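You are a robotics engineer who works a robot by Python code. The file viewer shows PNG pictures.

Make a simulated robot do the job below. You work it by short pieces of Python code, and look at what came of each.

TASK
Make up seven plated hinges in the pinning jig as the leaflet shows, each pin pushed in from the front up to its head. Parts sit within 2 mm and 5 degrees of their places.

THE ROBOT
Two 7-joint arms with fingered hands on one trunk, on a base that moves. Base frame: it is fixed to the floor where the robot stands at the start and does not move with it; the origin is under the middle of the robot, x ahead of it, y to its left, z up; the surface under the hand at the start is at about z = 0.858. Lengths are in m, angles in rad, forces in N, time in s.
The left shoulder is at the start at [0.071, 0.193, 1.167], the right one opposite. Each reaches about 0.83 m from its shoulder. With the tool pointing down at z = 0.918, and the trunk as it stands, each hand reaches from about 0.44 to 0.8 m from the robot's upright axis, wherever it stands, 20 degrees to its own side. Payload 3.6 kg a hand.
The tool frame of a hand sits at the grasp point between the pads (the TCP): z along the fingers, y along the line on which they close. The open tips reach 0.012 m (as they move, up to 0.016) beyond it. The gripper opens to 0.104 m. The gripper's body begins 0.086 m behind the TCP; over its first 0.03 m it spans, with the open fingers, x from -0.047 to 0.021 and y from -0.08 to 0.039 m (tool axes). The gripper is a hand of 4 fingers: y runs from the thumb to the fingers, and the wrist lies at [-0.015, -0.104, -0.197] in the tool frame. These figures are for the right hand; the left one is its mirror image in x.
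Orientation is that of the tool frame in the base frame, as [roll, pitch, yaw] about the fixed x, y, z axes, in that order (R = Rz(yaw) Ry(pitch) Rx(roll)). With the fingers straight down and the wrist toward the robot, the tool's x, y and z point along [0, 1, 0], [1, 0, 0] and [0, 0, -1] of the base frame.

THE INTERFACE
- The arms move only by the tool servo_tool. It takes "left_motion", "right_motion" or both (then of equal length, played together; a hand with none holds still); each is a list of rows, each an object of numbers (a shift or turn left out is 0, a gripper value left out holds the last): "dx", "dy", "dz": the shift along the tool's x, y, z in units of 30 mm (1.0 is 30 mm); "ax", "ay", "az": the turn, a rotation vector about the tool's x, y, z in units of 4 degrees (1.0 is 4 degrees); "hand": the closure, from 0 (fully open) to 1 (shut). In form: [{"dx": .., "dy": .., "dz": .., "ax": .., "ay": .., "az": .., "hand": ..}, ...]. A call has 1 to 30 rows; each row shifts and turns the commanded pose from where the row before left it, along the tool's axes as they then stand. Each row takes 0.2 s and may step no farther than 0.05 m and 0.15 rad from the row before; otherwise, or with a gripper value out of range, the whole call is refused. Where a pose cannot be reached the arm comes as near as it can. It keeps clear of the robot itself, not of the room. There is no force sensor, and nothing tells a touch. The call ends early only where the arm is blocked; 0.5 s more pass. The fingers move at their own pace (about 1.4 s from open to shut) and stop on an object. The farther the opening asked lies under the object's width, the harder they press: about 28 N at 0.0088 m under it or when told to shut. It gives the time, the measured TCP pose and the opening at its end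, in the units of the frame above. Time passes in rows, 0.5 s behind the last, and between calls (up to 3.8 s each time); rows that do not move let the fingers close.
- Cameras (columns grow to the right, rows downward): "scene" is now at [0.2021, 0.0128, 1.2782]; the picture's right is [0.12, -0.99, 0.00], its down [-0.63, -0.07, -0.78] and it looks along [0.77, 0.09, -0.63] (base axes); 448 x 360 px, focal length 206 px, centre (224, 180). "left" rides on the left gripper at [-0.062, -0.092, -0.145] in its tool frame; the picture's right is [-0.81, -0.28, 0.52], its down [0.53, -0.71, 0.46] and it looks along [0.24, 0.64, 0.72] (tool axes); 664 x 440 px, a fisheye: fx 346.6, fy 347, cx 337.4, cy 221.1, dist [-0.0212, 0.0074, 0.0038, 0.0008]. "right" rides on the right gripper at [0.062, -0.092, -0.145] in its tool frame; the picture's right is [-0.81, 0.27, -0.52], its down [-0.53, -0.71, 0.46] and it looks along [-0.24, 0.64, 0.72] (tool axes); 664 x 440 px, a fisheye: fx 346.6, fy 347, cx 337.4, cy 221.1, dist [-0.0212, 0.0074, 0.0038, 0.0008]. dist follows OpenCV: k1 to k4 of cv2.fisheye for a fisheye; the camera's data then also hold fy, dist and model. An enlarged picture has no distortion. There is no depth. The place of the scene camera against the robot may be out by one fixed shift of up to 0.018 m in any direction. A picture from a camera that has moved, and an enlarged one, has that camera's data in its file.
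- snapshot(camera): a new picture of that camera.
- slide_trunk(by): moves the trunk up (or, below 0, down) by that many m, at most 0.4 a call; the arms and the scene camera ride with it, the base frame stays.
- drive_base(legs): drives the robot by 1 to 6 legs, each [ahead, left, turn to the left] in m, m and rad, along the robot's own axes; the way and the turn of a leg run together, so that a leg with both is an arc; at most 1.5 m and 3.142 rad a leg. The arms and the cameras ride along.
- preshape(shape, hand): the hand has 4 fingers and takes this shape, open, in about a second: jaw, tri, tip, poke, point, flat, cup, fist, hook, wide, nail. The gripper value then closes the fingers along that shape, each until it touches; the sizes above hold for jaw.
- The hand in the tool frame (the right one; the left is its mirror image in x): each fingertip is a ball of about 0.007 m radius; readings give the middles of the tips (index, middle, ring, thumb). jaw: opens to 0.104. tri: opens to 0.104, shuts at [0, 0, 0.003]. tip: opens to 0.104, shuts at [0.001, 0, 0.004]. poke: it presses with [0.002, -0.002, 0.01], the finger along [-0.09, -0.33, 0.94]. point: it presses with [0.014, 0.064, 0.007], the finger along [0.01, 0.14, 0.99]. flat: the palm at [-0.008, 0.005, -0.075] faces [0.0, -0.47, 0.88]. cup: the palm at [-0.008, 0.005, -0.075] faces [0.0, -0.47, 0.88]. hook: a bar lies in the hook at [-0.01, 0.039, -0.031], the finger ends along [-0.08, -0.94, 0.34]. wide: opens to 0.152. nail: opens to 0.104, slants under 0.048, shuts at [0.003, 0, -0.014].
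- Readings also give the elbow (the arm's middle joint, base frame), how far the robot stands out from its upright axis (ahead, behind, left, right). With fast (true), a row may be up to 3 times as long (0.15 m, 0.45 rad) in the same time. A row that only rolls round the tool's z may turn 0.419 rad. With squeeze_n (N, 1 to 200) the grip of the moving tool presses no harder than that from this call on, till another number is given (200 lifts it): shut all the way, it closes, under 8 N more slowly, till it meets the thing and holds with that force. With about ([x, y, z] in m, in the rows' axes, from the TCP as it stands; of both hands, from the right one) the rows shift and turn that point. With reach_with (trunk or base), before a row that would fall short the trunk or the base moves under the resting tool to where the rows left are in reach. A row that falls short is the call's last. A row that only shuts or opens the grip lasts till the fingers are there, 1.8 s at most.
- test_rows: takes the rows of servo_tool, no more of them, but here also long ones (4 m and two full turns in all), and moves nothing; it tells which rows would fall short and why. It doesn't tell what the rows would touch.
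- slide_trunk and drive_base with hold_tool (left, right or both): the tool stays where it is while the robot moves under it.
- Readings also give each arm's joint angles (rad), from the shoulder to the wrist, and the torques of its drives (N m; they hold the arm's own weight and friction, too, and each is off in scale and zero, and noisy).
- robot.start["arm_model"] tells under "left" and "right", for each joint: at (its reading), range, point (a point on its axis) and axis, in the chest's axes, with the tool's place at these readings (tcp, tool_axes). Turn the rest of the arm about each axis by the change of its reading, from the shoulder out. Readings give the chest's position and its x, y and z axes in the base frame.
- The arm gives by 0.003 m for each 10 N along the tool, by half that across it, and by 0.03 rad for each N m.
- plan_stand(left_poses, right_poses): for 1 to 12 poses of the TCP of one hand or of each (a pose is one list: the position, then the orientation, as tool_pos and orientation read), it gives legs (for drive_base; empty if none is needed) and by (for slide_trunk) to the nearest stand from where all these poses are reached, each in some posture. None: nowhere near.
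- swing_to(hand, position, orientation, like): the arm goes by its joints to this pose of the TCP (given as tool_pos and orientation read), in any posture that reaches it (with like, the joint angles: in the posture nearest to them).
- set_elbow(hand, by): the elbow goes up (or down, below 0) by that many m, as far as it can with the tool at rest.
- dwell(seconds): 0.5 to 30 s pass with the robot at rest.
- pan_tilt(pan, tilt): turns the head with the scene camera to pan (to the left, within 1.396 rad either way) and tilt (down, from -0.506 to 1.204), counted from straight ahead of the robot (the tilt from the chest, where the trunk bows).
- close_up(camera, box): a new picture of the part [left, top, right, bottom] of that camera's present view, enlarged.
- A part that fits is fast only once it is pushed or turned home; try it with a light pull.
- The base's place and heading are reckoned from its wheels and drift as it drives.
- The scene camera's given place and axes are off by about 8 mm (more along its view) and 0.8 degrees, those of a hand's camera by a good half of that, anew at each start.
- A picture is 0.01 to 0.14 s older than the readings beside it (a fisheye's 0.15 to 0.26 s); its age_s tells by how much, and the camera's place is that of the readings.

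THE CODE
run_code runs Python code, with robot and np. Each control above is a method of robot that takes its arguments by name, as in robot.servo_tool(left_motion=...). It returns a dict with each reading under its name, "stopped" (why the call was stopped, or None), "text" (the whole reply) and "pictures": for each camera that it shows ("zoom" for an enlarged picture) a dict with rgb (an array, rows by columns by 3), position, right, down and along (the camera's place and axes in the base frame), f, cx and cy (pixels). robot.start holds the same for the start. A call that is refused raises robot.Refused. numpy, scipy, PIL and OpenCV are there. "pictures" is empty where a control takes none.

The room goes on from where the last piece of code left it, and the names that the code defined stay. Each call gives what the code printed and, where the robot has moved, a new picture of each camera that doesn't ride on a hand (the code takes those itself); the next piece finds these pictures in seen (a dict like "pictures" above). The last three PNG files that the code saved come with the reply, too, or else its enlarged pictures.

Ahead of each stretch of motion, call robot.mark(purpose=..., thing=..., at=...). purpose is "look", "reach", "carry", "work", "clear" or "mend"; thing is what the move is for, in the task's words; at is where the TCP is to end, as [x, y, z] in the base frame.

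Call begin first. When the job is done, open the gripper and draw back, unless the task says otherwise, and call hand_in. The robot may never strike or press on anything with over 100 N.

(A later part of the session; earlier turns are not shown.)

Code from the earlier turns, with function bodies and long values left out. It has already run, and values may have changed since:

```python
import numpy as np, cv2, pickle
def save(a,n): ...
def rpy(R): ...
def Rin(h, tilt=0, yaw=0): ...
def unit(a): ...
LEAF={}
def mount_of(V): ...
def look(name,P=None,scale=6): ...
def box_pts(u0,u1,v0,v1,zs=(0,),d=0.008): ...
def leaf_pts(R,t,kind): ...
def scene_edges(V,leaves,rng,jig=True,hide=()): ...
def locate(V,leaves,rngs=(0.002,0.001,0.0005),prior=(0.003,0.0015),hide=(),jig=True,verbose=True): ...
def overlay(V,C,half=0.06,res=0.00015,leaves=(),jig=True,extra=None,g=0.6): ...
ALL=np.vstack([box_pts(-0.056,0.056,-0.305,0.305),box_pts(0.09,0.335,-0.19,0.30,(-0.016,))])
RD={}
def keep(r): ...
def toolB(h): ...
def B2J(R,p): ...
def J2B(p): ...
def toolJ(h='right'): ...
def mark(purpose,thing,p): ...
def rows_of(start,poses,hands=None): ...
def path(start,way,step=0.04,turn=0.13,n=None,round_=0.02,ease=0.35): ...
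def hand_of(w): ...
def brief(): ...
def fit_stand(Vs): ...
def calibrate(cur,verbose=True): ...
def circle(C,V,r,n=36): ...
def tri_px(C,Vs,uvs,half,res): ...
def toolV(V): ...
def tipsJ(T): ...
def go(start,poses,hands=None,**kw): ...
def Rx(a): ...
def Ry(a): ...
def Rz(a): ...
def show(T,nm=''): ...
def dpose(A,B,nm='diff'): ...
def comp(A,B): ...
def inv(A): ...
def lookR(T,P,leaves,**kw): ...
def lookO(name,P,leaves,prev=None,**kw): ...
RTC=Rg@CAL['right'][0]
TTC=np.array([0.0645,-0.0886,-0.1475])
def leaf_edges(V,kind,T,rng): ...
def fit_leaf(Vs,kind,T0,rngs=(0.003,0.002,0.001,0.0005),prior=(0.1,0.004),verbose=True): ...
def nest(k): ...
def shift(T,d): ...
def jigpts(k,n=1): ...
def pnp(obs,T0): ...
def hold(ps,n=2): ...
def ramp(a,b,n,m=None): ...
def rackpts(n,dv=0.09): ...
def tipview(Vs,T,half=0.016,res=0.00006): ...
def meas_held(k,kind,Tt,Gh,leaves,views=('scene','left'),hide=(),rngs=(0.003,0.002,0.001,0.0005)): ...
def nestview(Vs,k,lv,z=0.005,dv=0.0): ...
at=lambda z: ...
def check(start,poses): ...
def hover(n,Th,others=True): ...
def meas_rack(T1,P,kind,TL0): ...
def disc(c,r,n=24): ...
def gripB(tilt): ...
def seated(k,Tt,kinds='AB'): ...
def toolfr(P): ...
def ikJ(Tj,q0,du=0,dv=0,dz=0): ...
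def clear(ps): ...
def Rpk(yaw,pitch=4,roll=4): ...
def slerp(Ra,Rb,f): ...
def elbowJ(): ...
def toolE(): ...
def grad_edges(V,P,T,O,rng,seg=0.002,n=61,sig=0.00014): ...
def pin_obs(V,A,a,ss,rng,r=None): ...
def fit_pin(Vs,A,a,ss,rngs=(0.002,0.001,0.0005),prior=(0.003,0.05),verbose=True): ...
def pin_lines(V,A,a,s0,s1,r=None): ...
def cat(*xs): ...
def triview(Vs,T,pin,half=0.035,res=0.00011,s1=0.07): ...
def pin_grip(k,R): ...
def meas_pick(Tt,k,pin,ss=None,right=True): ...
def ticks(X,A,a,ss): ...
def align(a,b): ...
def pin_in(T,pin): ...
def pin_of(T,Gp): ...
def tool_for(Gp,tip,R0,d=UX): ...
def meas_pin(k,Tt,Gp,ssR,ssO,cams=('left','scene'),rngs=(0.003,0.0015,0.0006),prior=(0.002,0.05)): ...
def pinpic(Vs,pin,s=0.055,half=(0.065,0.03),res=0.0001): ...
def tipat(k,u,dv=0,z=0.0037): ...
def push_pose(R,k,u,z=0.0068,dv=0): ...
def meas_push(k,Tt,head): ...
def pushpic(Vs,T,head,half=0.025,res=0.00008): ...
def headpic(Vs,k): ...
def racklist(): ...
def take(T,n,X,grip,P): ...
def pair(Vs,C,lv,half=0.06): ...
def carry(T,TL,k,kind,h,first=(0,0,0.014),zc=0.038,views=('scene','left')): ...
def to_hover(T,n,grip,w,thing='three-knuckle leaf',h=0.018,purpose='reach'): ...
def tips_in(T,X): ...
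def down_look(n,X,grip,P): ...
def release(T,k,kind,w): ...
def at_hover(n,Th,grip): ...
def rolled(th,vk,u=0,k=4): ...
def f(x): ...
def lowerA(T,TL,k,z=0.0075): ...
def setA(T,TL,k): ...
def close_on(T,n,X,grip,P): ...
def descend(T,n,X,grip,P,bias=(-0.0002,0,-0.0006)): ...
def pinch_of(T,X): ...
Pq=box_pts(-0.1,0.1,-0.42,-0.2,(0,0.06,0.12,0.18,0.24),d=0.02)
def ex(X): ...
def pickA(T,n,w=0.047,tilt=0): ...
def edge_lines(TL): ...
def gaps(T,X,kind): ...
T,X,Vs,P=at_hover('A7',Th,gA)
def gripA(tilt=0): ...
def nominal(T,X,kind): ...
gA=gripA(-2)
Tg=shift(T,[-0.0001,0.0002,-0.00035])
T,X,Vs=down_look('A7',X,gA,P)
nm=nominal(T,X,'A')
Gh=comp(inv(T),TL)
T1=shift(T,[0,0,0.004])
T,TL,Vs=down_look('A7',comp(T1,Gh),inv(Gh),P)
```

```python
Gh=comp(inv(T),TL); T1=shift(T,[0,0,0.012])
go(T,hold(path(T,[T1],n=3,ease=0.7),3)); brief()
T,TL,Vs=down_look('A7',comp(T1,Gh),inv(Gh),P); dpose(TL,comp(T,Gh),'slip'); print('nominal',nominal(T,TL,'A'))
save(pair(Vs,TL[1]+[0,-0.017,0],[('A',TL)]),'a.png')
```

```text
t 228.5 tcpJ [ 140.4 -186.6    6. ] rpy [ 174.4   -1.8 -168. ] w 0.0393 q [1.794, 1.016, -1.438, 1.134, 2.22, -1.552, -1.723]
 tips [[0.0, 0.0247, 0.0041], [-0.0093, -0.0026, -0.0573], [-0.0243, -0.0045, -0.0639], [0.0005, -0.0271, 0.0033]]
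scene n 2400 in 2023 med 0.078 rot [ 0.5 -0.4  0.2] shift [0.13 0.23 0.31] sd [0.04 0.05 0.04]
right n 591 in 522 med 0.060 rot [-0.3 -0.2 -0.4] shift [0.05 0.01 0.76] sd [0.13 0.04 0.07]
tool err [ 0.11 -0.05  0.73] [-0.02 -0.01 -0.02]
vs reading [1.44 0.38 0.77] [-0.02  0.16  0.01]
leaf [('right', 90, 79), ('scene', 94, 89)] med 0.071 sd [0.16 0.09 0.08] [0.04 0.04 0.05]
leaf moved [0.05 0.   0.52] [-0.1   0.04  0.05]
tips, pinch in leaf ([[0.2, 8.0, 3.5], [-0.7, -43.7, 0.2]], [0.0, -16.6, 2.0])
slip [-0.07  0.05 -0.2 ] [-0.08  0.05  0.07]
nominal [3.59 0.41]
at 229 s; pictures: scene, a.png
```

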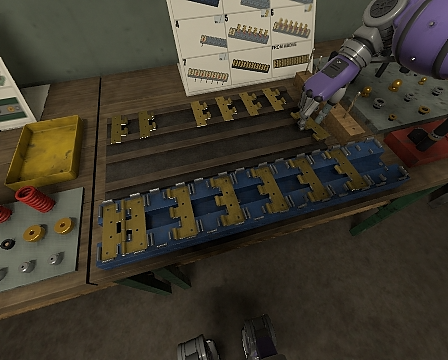

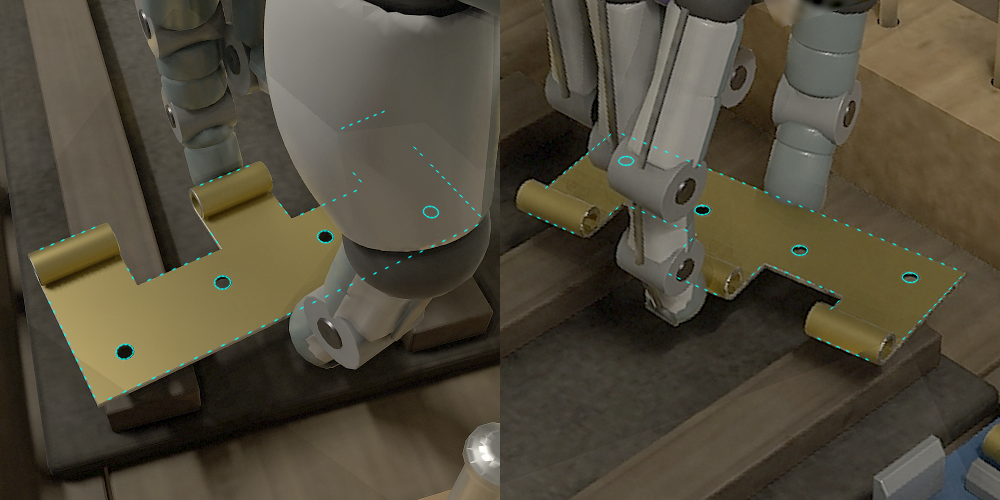

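```python
Gh=comp(inv(T),TL); Tt=comp(shift(nest(7),[-0.0003,0,0.0175]),inv(Gh))
way=[(T[0],T[1]+[-0.003,0,0.016]),(slerp(T[0],Tt[0],0.5),np.array([0.1,-0.2,0.038])),(Tt[0],np.r_[Tt[1][:2]+[0.014,0.012],0.038]),Tt]
ps=hold(path(T,way,step=0.026,round_=0.02,ease=0.85),4); assert check(T,ps)
go(T,ps); brief(); assert RD['right_grip_width']>0.03
T,TL,Vs=meas_held(7,'A',Tt,Gh,list(LEAF)); print('nominal',nominal(T,TL,'A'))
save(nestview(Vs,7,[('A',TL)],z=0.01,dv=-0.015)[:,:2000],'b.png')
```

```text
t 231.6 tcpJ [  -1.7 -280.4   24.7] rpy [175.2  -2.4 180. ] w 0.0393 q [1.665, 1.581, -1.403, 1.573, 2.311, -1.44, -1.709]
 tips [[0.0, 0.0247, 0.0041], [-0.0093, -0.0026, -0.0573], [-0.0243, -0.0045, -0.0639], [0.0005, -0.0271, 0.0033]]
right n 203 in 193 med 0.047 rot [ 3.9 -0.8  4.1] shift [ 0.4  -1.24 -0.52] sd [0.24 0.13 0.33]
tool err [ 0.1  -0.44 -0.08] [ 0.23 -0.04  0.23]
scene n 2359 in 2008 med 0.077 rot [ 0.6 -0.4  0.2] shift [0.08 0.2  0.34] sd [0.04 0.05 0.04]
left n 1137 in 905 med 0.090 rot [ 0.8 -0.9  0.6] shift [ 0.27  0.06 -0.13] sd [0.08 0.08 0.08]
leaf [('right', 89, 85), ('scene', 86, 80), ('left', 14, 5)] med 0.071 sd [0.15 0.07 0.08] [0.04 0.04 0.04]
slip [-0.04 -0.05  0.21] [ 0.31  0.09 -0.36]
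leaf vs nest [-0.3  -0.47 17.69] [ 0.54  0.05 -0.12]
nominal [3.33 0.44]
at 232 s; pictures: scene, b.png
```

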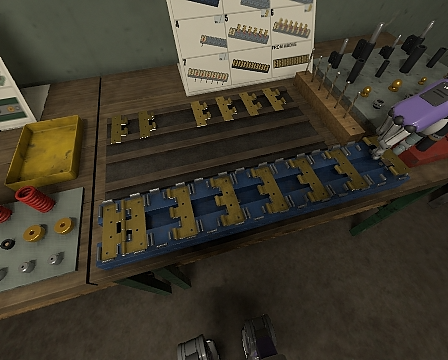

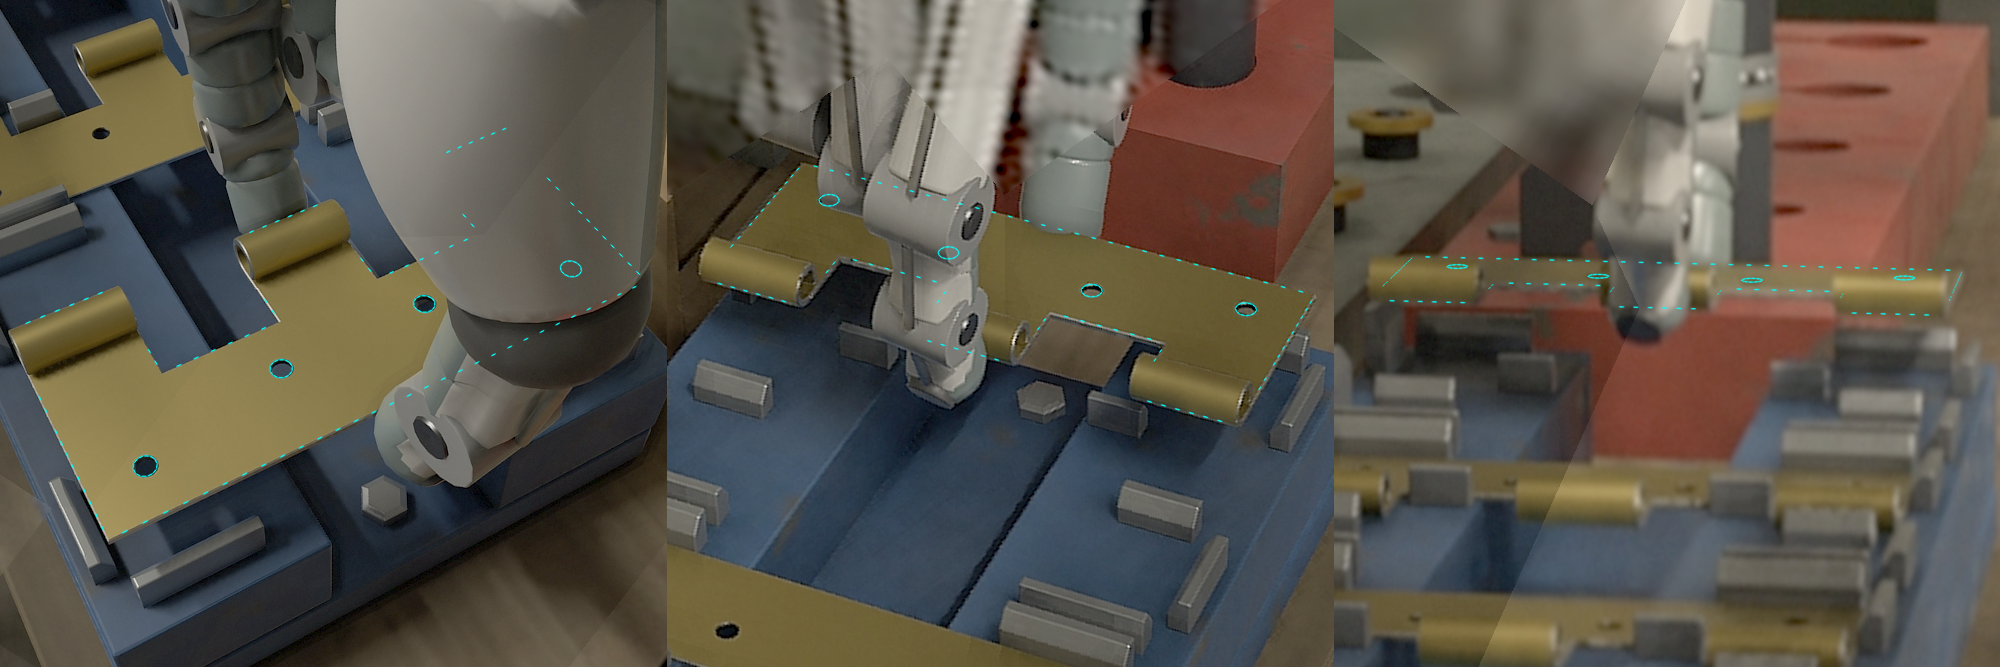

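```python
src='''
def lowerA(T,TL,k,z=0.008):
    Gh=comp(inv(T),TL); at=lambda z:comp(shift(nest(k),[-0.0009,0,z]),inv(Gh)); Tt=at(z)
    go(T,hold([at(0.0145),at(0.0105),Tt],3)); brief()
    return meas_held(k,'A',Tt,Gh,list(LEAF),views=('scene',))
'''
open('/workdir/runs/start0/lib34.py','w').write(src); exec(src)
T,TL,Vs,ok=setA(T,TL,7)
L=lookO('left',np.vstack([Pq,ALL[::3]]),list(LEAF)); save(overlay(L,np.array([0,-0.39,0.09]),0.11,0.00025,jig=False,extra=circle(np.array([0.0035,-0.396,0.118]),L,0.0065)),'c.png')
```

```text
t 232.9 tcpJ [  -1.7 -279.6   16. ] rpy [175.7  -2.6 179.9] w 0.0393 q [1.648, 1.578, -1.412, 1.574, 2.304, -1.417, -1.717]
 tips [[0.0, 0.0247, 0.0041], [-0.0093, -0.0026, -0.0573], [-0.0243, -0.0045, -0.0639], [0.0005, -0.0271, 0.0033]]
right n 194 in 177 med 0.057 rot [ 1.2  4.4 -2.4] shift [0.04 0.06 0.07] sd [0.31 0.16 0.34]
tool err [-0.35  0.1  -0.07] [ 0.07  0.25 -0.14]
scene n 2372 in 2014 med 0.079 rot [ 0.6 -0.4  0.2] shift [0.11 0.2  0.33] sd [0.04 0.05 0.04]
leaf [('right', 89, 87), ('scene', 89, 82)] med 0.059 sd [0.16 0.08 0.09] [0.04 0.05 0.04]
slip [-0.02 -0.13  0.2 ] [-0.1  -0.15  0.03]
leaf vs nest [-1.25 -0.02  8.16] [-0.03  0.1  -0.11]
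t 234.2 tcpJ [  -1.4 -278.7   14.2] rpy [175.7  -2.6 179.9] w 0.0466 q [1.648, 1.576, -1.414, 1.574, 2.304, -1.414, -1.719]
 tips [[-0.0007, 0.0303, 0.0035], [-0.0086, -0.0041, -0.0477], [-0.0249, -0.0066, -0.0573], [0.0002, -0.0312, 0.0022]]
scene n 2364 in 2013 med 0.079 rot [ 0.6 -0.4  0.2] shift [0.09 0.21 0.32] sd [0.04 0.05 0.04]
left n 1140 in 915 med 0.091 rot [ 0.8 -1.5  0.5] shift [ 0.27 -0.16 -0.29] sd [0.08 0.08 0.08]
right n 183 in 173 med 0.051 rot [ 0.3 -1.3  0. ] shift [-0.04 -0.1  -0.92] sd [0.35 0.17 0.34]
leaf [('right', 82, 75), ('scene', 75, 67), ('left', 20, 4)] med 0.092 sd [0.18 0.09 0.1 ] [0.04 0.05 0.05]
A in nest [0.05 0.25 0.03] [0.55 0.06 0.12]
ok True
left n 1176 in 957 med 0.088 rot [ 0.7 -1.4  0.6] shift [ 0.25 -0.16 -0.31] sd [0.08 0.08 0.08]
at 234 s; pictures: scene, a.png, c.png
```

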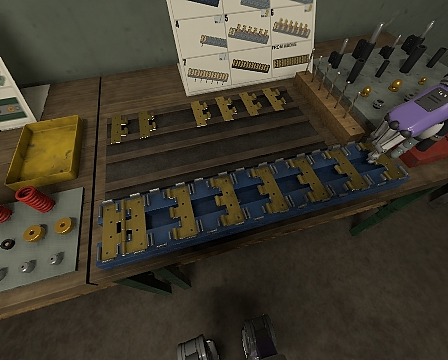

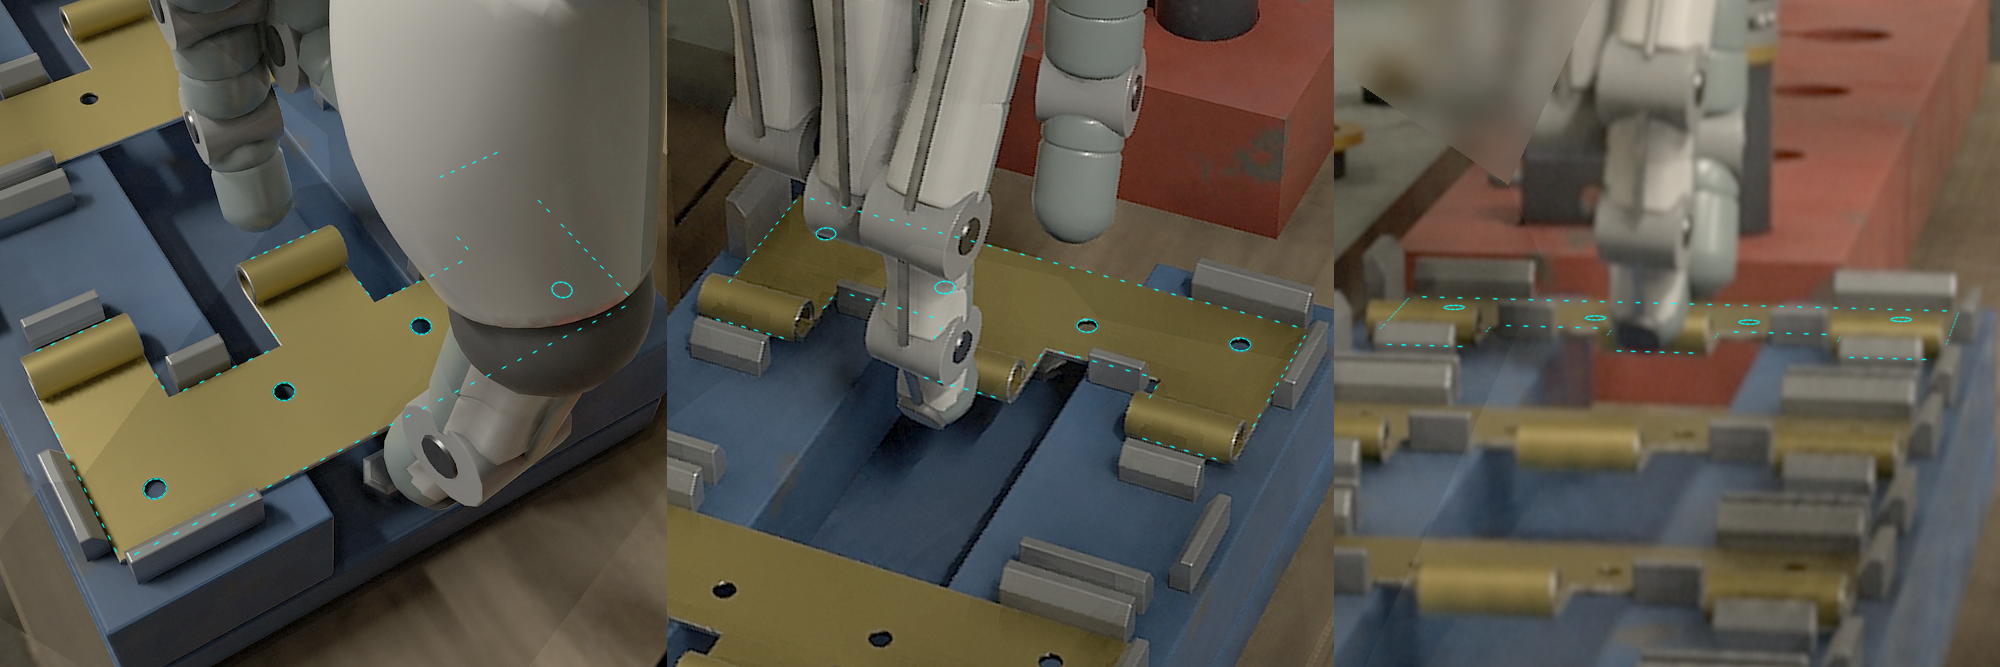

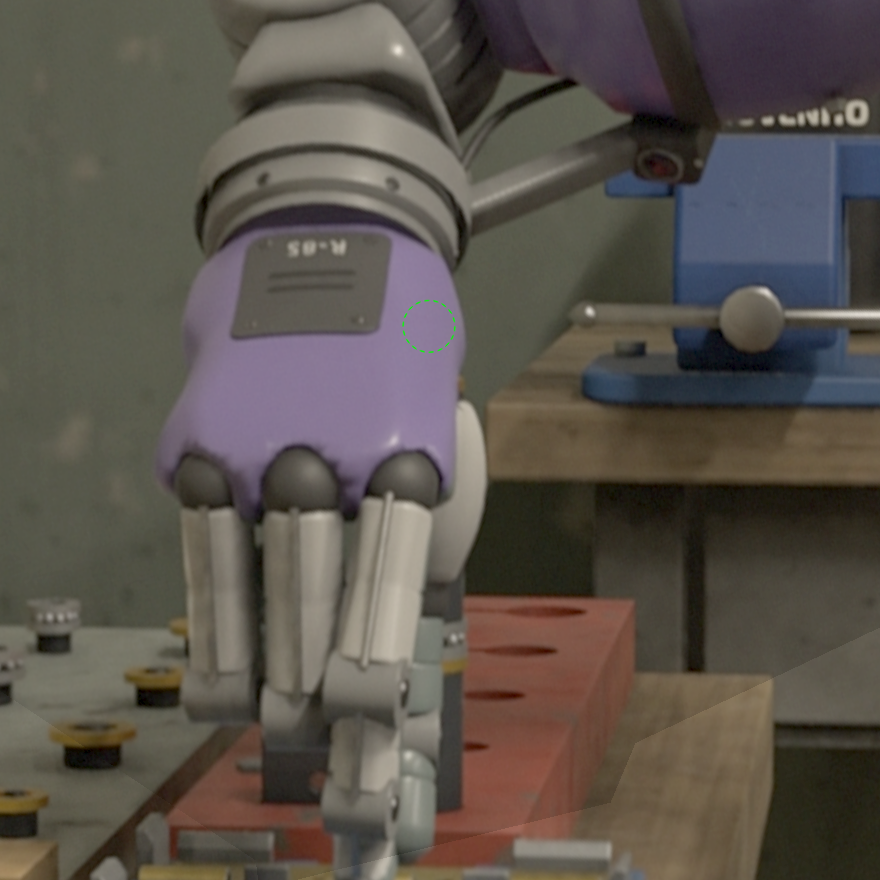

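```python
src='''
def gripB(tilt):
    R=Rx(1.6)@Rin('right',tilt); return R,np.array([0,0.0252,0.0003])-R@[0,0,0.0036]
'''
open('/workdir/runs/start0/lib35.py','w').write(src); exec(src)
q=np.array(RD['right_joint angles'])
for n,k in (('B7',7),('B6',6),('B5',5),('B4',4),('B2',3),('B1',2)):
    show(LEAF[n],n)
    for t in (0,5,10,15,20):
        g=gripB(t); Tg=comp(LEAF[n],g); Tn=shift(comp(nest(k),g),[0,0,0.015])
        a=ikJ(Tg,np.array([1.7,0.8,-1.4,1.0,2.1,-1.2,-1.2])); b=ikJ(Tn,q)
        print('  ',t,'pick err %.4f q4 %.2f m %.2f'%(a[1],a[0][3],a[2]),'| nest err %.4f q4 %.2f m %.2f'%(b[1],b[0][3],b[2]))
print(RD['stands out'],RD['robot x, y, heading'],RD['trunk travel left (down, up)'])
```

```text
B7 [ 281.02 -174.85  -16.25] [ 0.    0.   -0.01]
   0 pick err 0.0171 q4 0.40 m 0.37 | nest err 0.0000 q4 1.78 m 0.63
   5 pick err 0.0010 q4 0.19 m 0.16 | nest err 0.0000 q4 1.84 m 0.61
   10 pick err 0.0000 q4 0.64 m 0.54 | nest err 0.0000 q4 1.89 m 0.60
   15 pick err 0.0000 q4 0.83 m 0.64 | nest err 0.0000 q4 1.94 m 0.57
   20 pick err 0.0000 q4 0.97 m 0.73 | nest err 0.0000 q4 1.98 m 0.53
B6 [ 281.   -102.67  -16.25] [ 0.    0.   -0.01]
   0 pick err 0.0000 q4 0.38 m 0.34 | nest err 0.0000 q4 2.03 m 0.49
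   5 pick err 0.0000 q4 0.70 m 0.57 | nest err 0.0000 q4 2.09 m 0.43
   10 pick err 0.0000 q4 0.89 m 0.66 | nest err 0.0000 q4 2.14 m 0.37
   15 pick err 0.0000 q4 1.03 m 0.75 | nest err 0.0000 q4 2.19 m 0.32
   20 pick err 0.0000 q4 1.15 m 0.85 | nest err 0.0000 q4 2.24 m 0.28
B5 [280.96 -30.52 -16.25] [0.   0.   0.02]
   0 pick err 0.0000 q4 0.63 m 0.56 | nest err 0.0000 q4 2.19 m 0.32
   5 pick err 0.0000 q4 0.85 m 0.66 | nest err 0.0000 q4 2.26 m 0.26
   10 pick err 0.0000 q4 1.00 m 0.75 | nest err 0.0000 q4 2.31 m 0.20
   15 pick err 0.0000 q4 1.13 m 0.84 | nest err 0.0000 q4 2.37 m 0.14
   20 pick err 0.0000 q4 1.24 m 0.94 | nest err 0.0000 q4 2.42 m 0.09
B4 [280.91  41.62 -16.25] [ 0.  0. -0.]
   0 pick err 0.0000 q4 0.68 m 0.64 | nest err 0.0000 q4 2.27 m 0.24
   5 pick err 0.0000 q4 0.88 m 0.73 | nest err 0.0000 q4 2.34 m 0.17
   10 pick err 0.0000 q4 1.03 m 0.82 | nest err 0.0000 q4 2.40 m 0.11
   15 pick err 0.0000 q4 1.16 m 0.88 | nest err 0.0000 q4 2.46 m 0.05
   20 pick err 0.0000 q4 1.27 m 0.94 | nest err 0.0011 q4 2.51 m 0.00
B2 [280.88 185.97 -16.25] [0.   0.   0.02]
   0 pick err 0.0015 q4 0.19 m 0.16 | nest err 0.0000 q4 2.26 m 0.25
   5 pick err 0.0000 q4 0.64 m 0.41 | nest err 0.0000 q4 2.33 m 0.19
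   10 pick err 0.0000 q4 0.84 m 0.50 | nest err 0.0000 q4 2.39 m 0.13
   15 pick err 0.0000 q4 0.99 m 0.56 | nest err 0.0000 q4 2.45 m 0.07
   20 pick err 0.0000 q4 1.11 m 0.61 | nest err 0.0000 q4 2.50 m 0.01
B1 [281.29 255.91 -16.11] [-0.2   0.02 -0.82]
   0 pick err 0.0255 q4 0.38 m 0.19 | nest err 0.0000 q4 2.16 m 0.36
   5 pick err 0.0079 q4 0.07 m 0.04 | nest err 0.0000 q4 2.22 m 0.29
   10 pick err 0.0000 q4 0.54 m 0.25 | nest err 0.0000 q4 2.28 m 0.24
   15 pick err 0.0000 q4 0.77 m 0.34 | nest err 0.0000 q4 2.33 m 0.18
   20 pick err 0.0000 q4 0.92 m 0.41 | nest err 0.0000 q4 2.38 m 0.13
[0.419, 0.26, 0.598, 0.617] [0.1229, 0.2987, -0.228] [-0.4, 0.136]
at 234 s; pictures: none, as the robot has not moved
```

```python
src='''
def Pof(X):
    u,v=X[1][:2]; return np.vstack([box_pts(u-0.06,u+0.06,v-0.03,v+0.2,(-0.016,X[1][2]+0.004)),box_pts(-0.01,0.01,-0.01,0.06,(0,0.02,0.035))+X[1]])
def lookB(n,X,Tt,refit=True,held=False):
    """static cameras give the leaf, the hand camera gives the tool against it"""
    P=Pof(X); lv=[m for m in LEAF if m!=n]
    S=[lookO(c,np.vstack([leaf_pts(*X,'B'),P[::2],ALL[::3]]),lv,verbose=False) for c in ('scene','left')]
    if refit: X=fit_leaf(S,'B',X,(0.003,0.002,0.001,0.0005))
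    if not held: X=(Rz(np.degrees(rpy(X[0])[2])),np.r_[X[1][:2],-0.0162]) if abs(X[1][2]+0.0162)<0.0005 and np.abs(rpy(X[0])[:2]).max()<0.012 else X
    old=LEAF.get(n); LEAF[n]=X
    Te=toolE(); V=look('right'); V.R=Te[0]@RTC; V.t=Tt[1]+Te[0]@TTC; V.cover(robot,P,4.5)
    locate(V,list(LEAF),(0.003,0.002,0.001,0.0005),prior=(0.002,0.004)); T=toolV(V)
    if old is None: del LEAF[n]
    dpose(T,Tt,'tool err'); dpose(T,Te,'vs reading')
    print('pinch',pinch_of(T,X).round(2),'nominal',nominal(T,X,'B'),'gaps',gaps(T,X,'B'))
    return T,X,[V]+S
def picB(Vs,X,T,name='a.png'):
    c=X[0]@[0,0.02,0]+X[1]; tp=tipsJ(T)
    save(np.hstack([overlay(V,c,0.055,0.000165,leaves=[('B',X)],jig=False,extra=cat(circle(tp[0],V,0.0068),circle(tp[3],V,0.0075))) for V in Vs])[:,:2000],name)
def hoverB(T,n,g,via=None,w=0.031):
    Tg=comp(LEAF[n],g); Th=shift(Tg,[0,0,0.02]); d=unit(np.r_[(Th[1]-T[1])[:2],0])
    mark('reach','two-knuckle leaf',Tg[1])
    way=[(T[0],np.r_[T[1][:2],0.044])]+[(slerp(T[0],Th[0],0.5),np.array(p)) for p in (via or [])]+[(Th[0],np.r_[Th[1][:2]-d[:2]*0.035,0.034]),Th]
    ps=hold(path(T,way,step=0.038,round_=0.022,ease=0.75),4); assert check(T,ps)
    go(T,ps,[None,None]+[hand_of(w)]*(len(ps)-2),squeeze_n=200); brief()
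    return lookB(n,LEAF[n],Th)
def downB(T,n,X,g,bias=-0.0008):
    Tg=comp(X,g); Tb=shift(Tg,[0,0,bias])
    go(T,hold([(slerp(T[0],Tg[0],0.6),Tb[1]+(T[1]-Tb[1])*[0.4,0.4,0.82]),shift(Tb,[0,0,0.0105]),shift(Tb,[0,0,0.0045]),Tb],4)); brief()
    return lookB(n,X,Tg)
'''
open('/workdir/runs/start0/lib36.py','w').write(src); exec(src)
gB=gripB(11)
T,X,Vs=hoverB(T,'B7',gB,via=[(0.1,-0.19,0.044)])
picB(Vs,X,T)
```

```text
t 238.0 tcpJ [ 280.6 -148.7   11. ] rpy [178.5  11.  179.8] w 0.0308 q [1.845, 0.703, -1.382, 0.733, 2.115, -1.337, -1.735]
 tips [[-0.0009, 0.0228, 0.0036], [-0.0086, -0.0041, -0.0477], [-0.0254, -0.0075, -0.0554], [-0.0003, -0.0236, 0.0029]]
leaf [('scene', 99, 96), ('left', 44, 38)] med 0.057 sd [0.17 0.07 0.1 ] [0.12 0.08 0.08]
right n 338 in 336 med 0.044 rot [ 0.7  0.6 -0.8] shift [0.3  0.93 0.31] sd [0.17 0.07 0.21]
tool err [0.3  0.94 0.31] [-0.08  0.06  0.07]
vs reading [-0.29 -0.48 -1.21] [ 0.04  0.03 -0.05]
pinch [ 0.31 26.11 20.47] nominal [20.53 20.56] gaps [4.8 3.5]
at 238 s; pictures: scene, a.png
```

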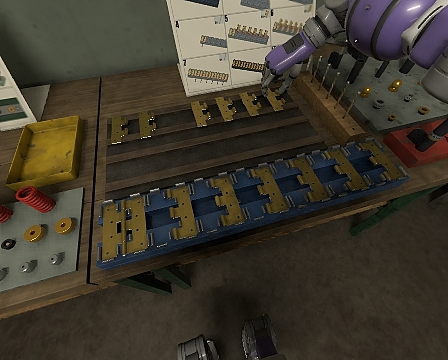

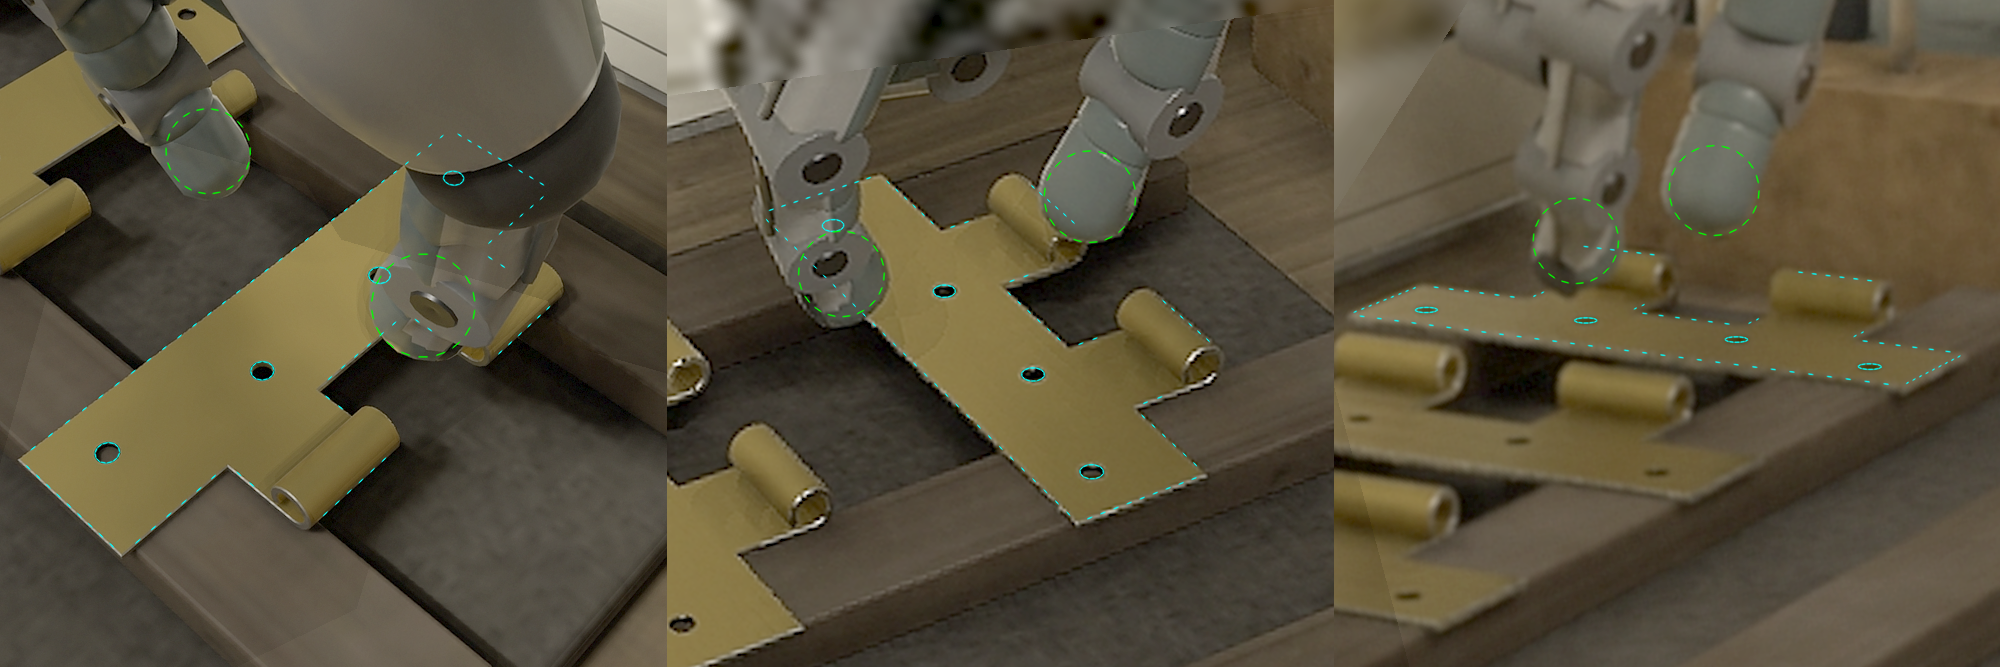

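```python
T,X,Vs=downB(T,'B7',X,gB,bias=-0.0005)
picB(Vs,X,T)
```

```text
t 239.7 tcpJ [ 279.3 -150.5  -11.8] rpy [178.5  11.  179.8] w 0.0308 q [1.805, 0.682, -1.368, 0.695, 2.112, -1.321, -1.775]
 tips [[-0.0009, 0.0228, 0.0036], [-0.0086, -0.0041, -0.0477], [-0.0254, -0.0075, -0.0554], [-0.0003, -0.0236, 0.0029]]
leaf [('scene', 99, 98), ('left', 24, 20)] med 0.053 sd [0.19 0.09 0.11] [0.16 0.1  0.11]
right n 311 in 310 med 0.032 rot [ 0.1  0.8 -0.9] shift [-0.47 -0.11 -0.73] sd [0.17 0.08 0.21]
tool err [-0.49 -0.17 -0.79] [-0.11  0.08 -0.02]
vs reading [0.15 0.26 0.51] [ 0.01  0.05 -0.05]
pinch [-0.62 25.19 -0.59] nominal [-0.54 -0.48] gaps [3.9 4.4]
at 240 s; pictures: scene, a.png
```

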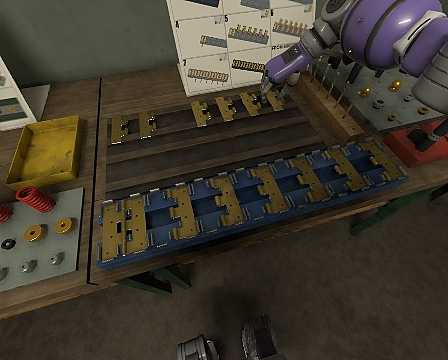

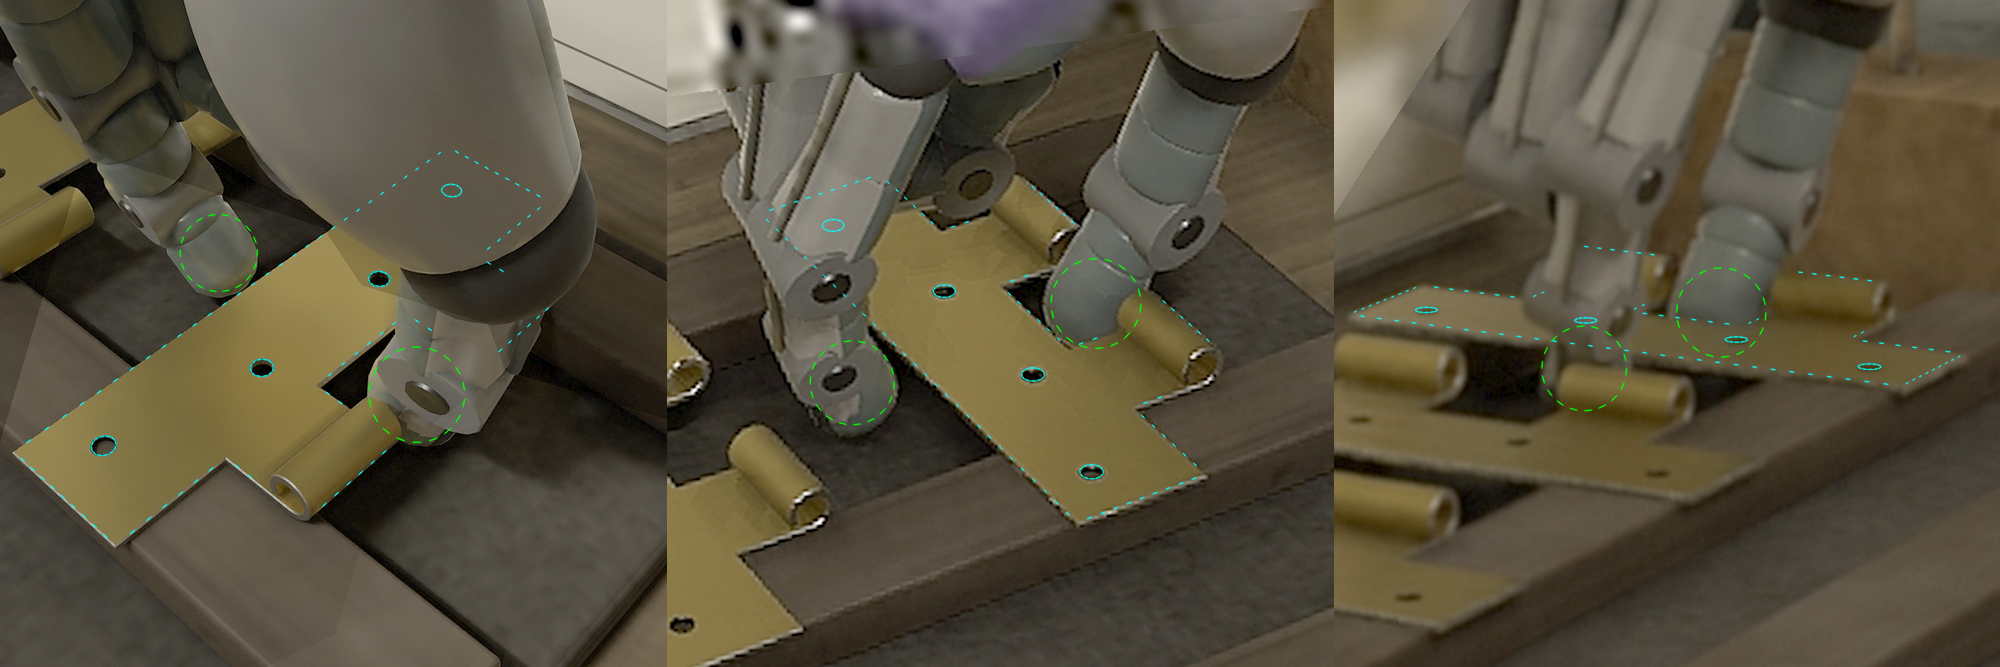

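```python
src='''
def closeB(T,n,X):
    go(T,[T]*6,[1.0]+[None]*5,squeeze_n=5); brief()
    return heldB(n,X,T)
def heldB(n,Xe,Tt):
    """the leaf in the fingers: all three cameras"""
    P=Pof(Xe); lv=[m for m in LEAF if m!=n]
    S=[lookO(c,np.vstack([leaf_pts(*Xe,'B'),P[::2],ALL[::3]]),lv,verbose=False) for c in ('scene','left')]
    X=fit_leaf(S,'B',Xe,(0.003,0.002,0.001,0.0005)); dpose(X,Xe,'leaf vs expected')
    old=LEAF.pop(n,None); LEAF['B!']=X
    Te=toolE(); V=look('right'); V.R=Te[0]@RTC; V.t=Tt[1]+Te[0]@TTC; V.cover(robot,P,4.5)
    locate(V,list(LEAF),(0.003,0.002,0.001,0.0005),prior=(0.002,0.004)); T=toolV(V); del LEAF['B!']
    X=fit_leaf([V]+S,'B',X,(0.001,0.0005))
    dpose(T,Tt,'tool err'); dpose(X,comp(T,comp(inv(Tt),Xe)),'slip'); print('pinch',pinch_of(T,X).round(2),'nominal',nominal(T,X,'B'))
    return T,X,[V]+S
def okB(T,X): nm=nominal(T,X,'B'); p=pinch_of(T,X); return nm.min()>-0.35 and nm.max()<0.85 and abs(p[0])<0.75 and abs(p[1]-25.3)<1.3
'''
open('/workdir/runs/start0/lib37.py','w').write(src); exec(src)
T1=shift(T,[0.0006,0.0001,0.0009]); go(T,[T1]*4); brief()
T,X,Vs=lookB('B7',X,T1,refit=False); TL=X
if okB(T,X): T,TL,Vs=closeB(T,'B7',X); print('closed')
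picB(Vs,TL,T)
```

```text
t 240.6 tcpJ [ 280.1 -150.6   -9.9] rpy [178.5  11.  179.8] w 0.0308 q [1.808, 0.679, -1.368, 0.684, 2.112, -1.326, -1.778]
 tips [[-0.0009, 0.0228, 0.0036], [-0.0086, -0.0041, -0.0477], [-0.0254, -0.0075, -0.0554], [-0.0003, -0.0236, 0.0029]]
right n 314 in 313 med 0.037 rot [ 0.5  0.7 -0.8] shift [ 0.42 -0.22  0.11] sd [0.17 0.07 0.21]
tool err [ 0.4  -0.22  0.1 ] [ 0.02 -0.01  0.01]
vs reading [ 0.39  0.28 -0.4 ] [ 0.03  0.04 -0.04]
pinch [ 0.38 25.07  0.41] nominal [0.47 0.51] gaps [3.8 4.5]
t 242.6 tcpJ [ 280.  -150.8   -9.9] rpy [178.5  11.  179.8] w 0.0201 q [1.808, 0.679, -1.368, 0.684, 2.112, -1.326, -1.778]
 tips [[-0.0001, 0.0167, 0.0038], [-0.009, -0.0032, -0.057], [-0.0244, -0.0047, -0.0631], [-0.0001, -0.018, 0.0029]]
leaf [('scene', 89, 87), ('left', 33, 25)] med 0.063 sd [0.21 0.08 0.11] [0.16 0.1  0.11]
leaf vs expected [-0.35 -0.92 -0.11] [-0.01 -0.09  0.  ]
right n 313 in 306 med 0.035 rot [-0.2  0.7 -1. ] shift [-0.19 -0.16  0.17] sd [0.17 0.07 0.21]
leaf [('right', 86, 80), ('scene', 89, 87), ('left', 34, 27)] med 0.056 sd [0.16 0.05 0.07] [0.05 0.04 0.04]
tool err [-0.18 -0.27  0.1 ] [-0.04 -0.   -0.01]
slip [-0.18 -0.63 -0.2 ] [-0.   -0.07  0.01]
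pinch [ 0.56 25.7   0.61] nominal [0.67 0.71]
closed
at 243 s; pictures: scene, a.png
```

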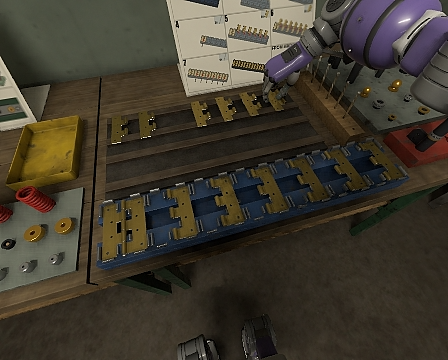

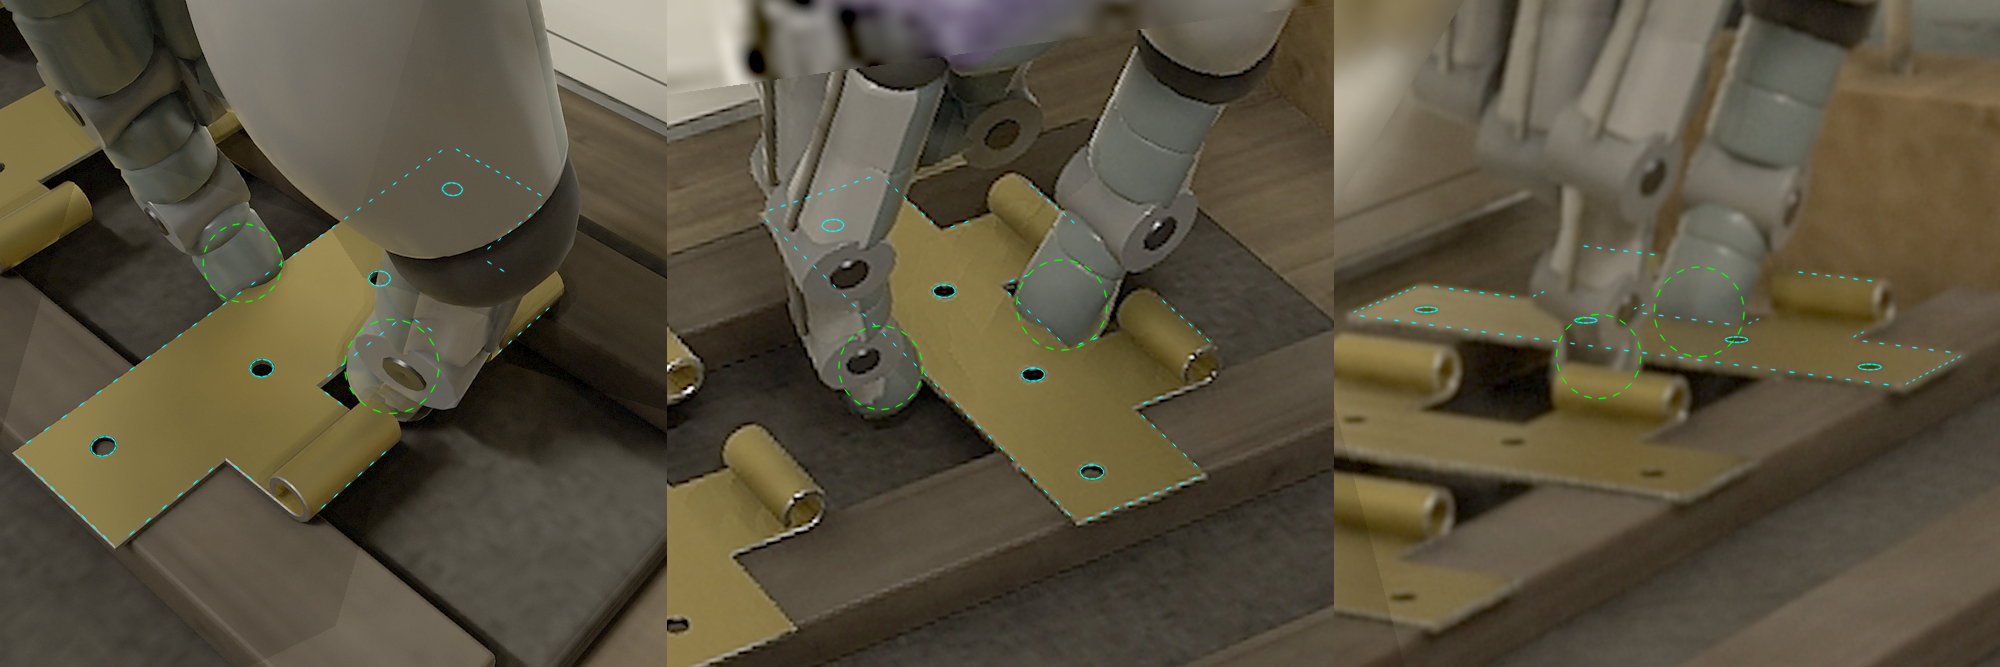

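```python
src='''
def liftB(T,TL,n,k,h=0.006):
    mark('carry','two-knuckle leaf to nest %d'%k,nest(k)[1]+[0,0.025,0.019])
    Gh=comp(inv(T),TL); T1=shift(T,[0,0,h])
    go(T,hold([shift(T,[0,0,h*0.35]),T1],3)); brief()
    return heldB(n,comp(T1,Gh),T1)
'''
open('/workdir/runs/start0/lib38.py','w').write(src); exec(src)
T,TL,Vs=liftB(T,TL,'B7',7)
picB(Vs,TL,T)
```

```text
t 243.7 tcpJ [ 281.5 -150.9   -4.9] rpy [178.5  11.1 179.6] w 0.0199 q [1.817, 0.686, -1.365, 0.698, 2.107, -1.332, -1.765]
 tips [[0.0002, 0.017, 0.004], [-0.009, -0.0032, -0.057], [-0.0244, -0.0047, -0.0631], [-0.0001, -0.018, 0.0029]]
leaf [('scene', 86, 83), ('left', 18, 15)] med 0.044 sd [0.25 0.08 0.12] [0.18 0.12 0.13]
leaf vs expected [-0.02 -0.07  0.1 ] [-0.44 -1.31 -0.2 ]
right n 331 in 323 med 0.037 rot [0.6 1.4 2.3] shift [ 0.43 -0.36  0.03] sd [0.15 0.07 0.21]
leaf [('right', 85, 82), ('scene', 86, 83), ('left', 18, 14)] med 0.049 sd [0.17 0.06 0.08] [0.05 0.04 0.04]
tool err [ 0.04 -0.07 -0.05] [-0.01 -0.07 -0.05]
slip [-0.07 -0.02  0.15] [-0.46 -1.21 -0.19]
pinch [ 0.55 25.71  0.65] nominal [0.84 0.6 ]
at 244 s; pictures: scene, a.png
```

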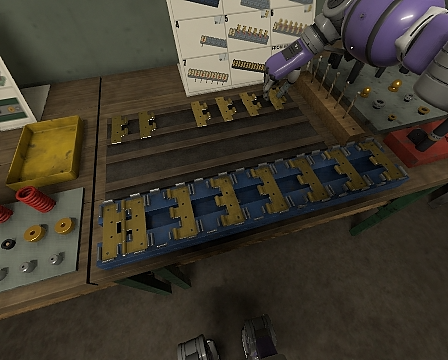

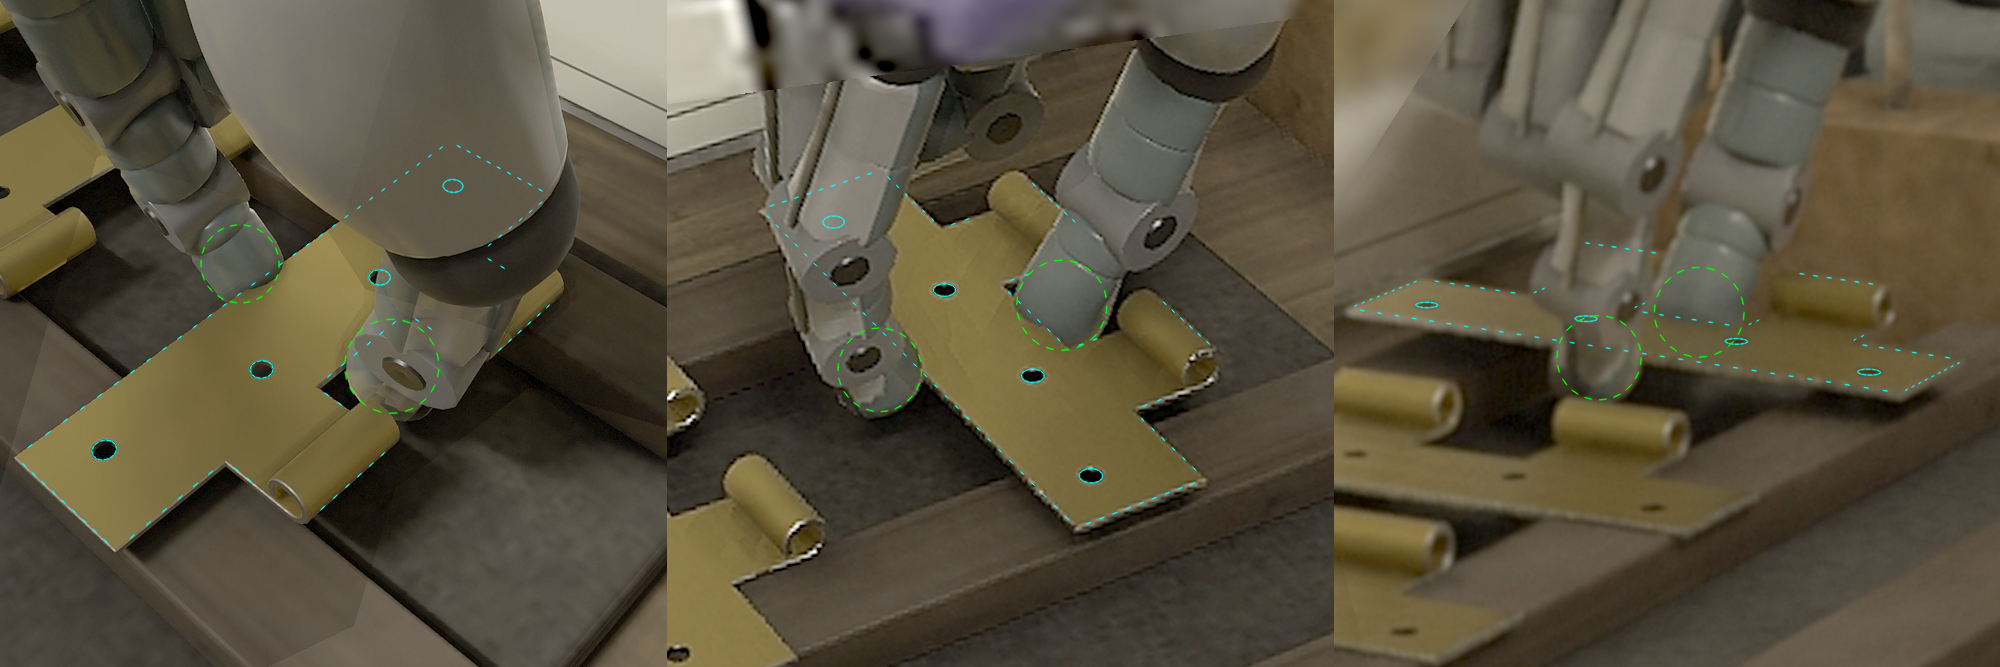

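```python
T,TL,Vs=carry(T,TL,7,'B',0.0195,first=(0,0,0.01),zc=0.04); print('nominal',nominal(T,TL,'B'))
save(nestview(Vs,7,[('B',TL)],z=0.012,dv=0.012)[:,:2000],'b.png')
```

```text
t 248.2 tcpJ [  -1.8 -237.4   25.1] rpy [178.    9.5 179.8] w 0.0181 q [1.66, 1.721, -1.426, 1.888, 2.271, -1.133, -1.717]
 tips [[0.0002, 0.017, 0.004], [-0.009, -0.0032, -0.057], [-0.0244, -0.0047, -0.0631], [-0.0007, -0.0182, 0.0031]]
right n 323 in 298 med 0.064 rot [ 1.3  3.7 -0.2] shift [-0.13 -0.93 -0.61] sd [0.21 0.11 0.21]
tool err [-0.59 -0.78 -0.81] [ 0.08  0.21 -0.01]
scene n 2206 in 1858 med 0.081 rot [ 0.7 -0.3  0.2] shift [0.11 0.2  0.37] sd [0.04 0.05 0.04]
left n 1078 in 886 med 0.084 rot [ 0.8 -1.   0.6] shift [ 0.21  0.08 -0.15] sd [0.08 0.08 0.08]
leaf [('right', 72, 71), ('scene', 89, 87), ('left', 16, 4)] med 0.067 sd [0.2  0.07 0.08] [0.04 0.05 0.05]
slip [ 1.77  0.09 -0.18] [ 0.35 -1.08  2.46]
leaf vs nest [ 1.16 -0.68 18.47] [ 0.42 -0.87  2.45]
nominal [0.77 0.76]
at 248 s; pictures: scene, b.png
```

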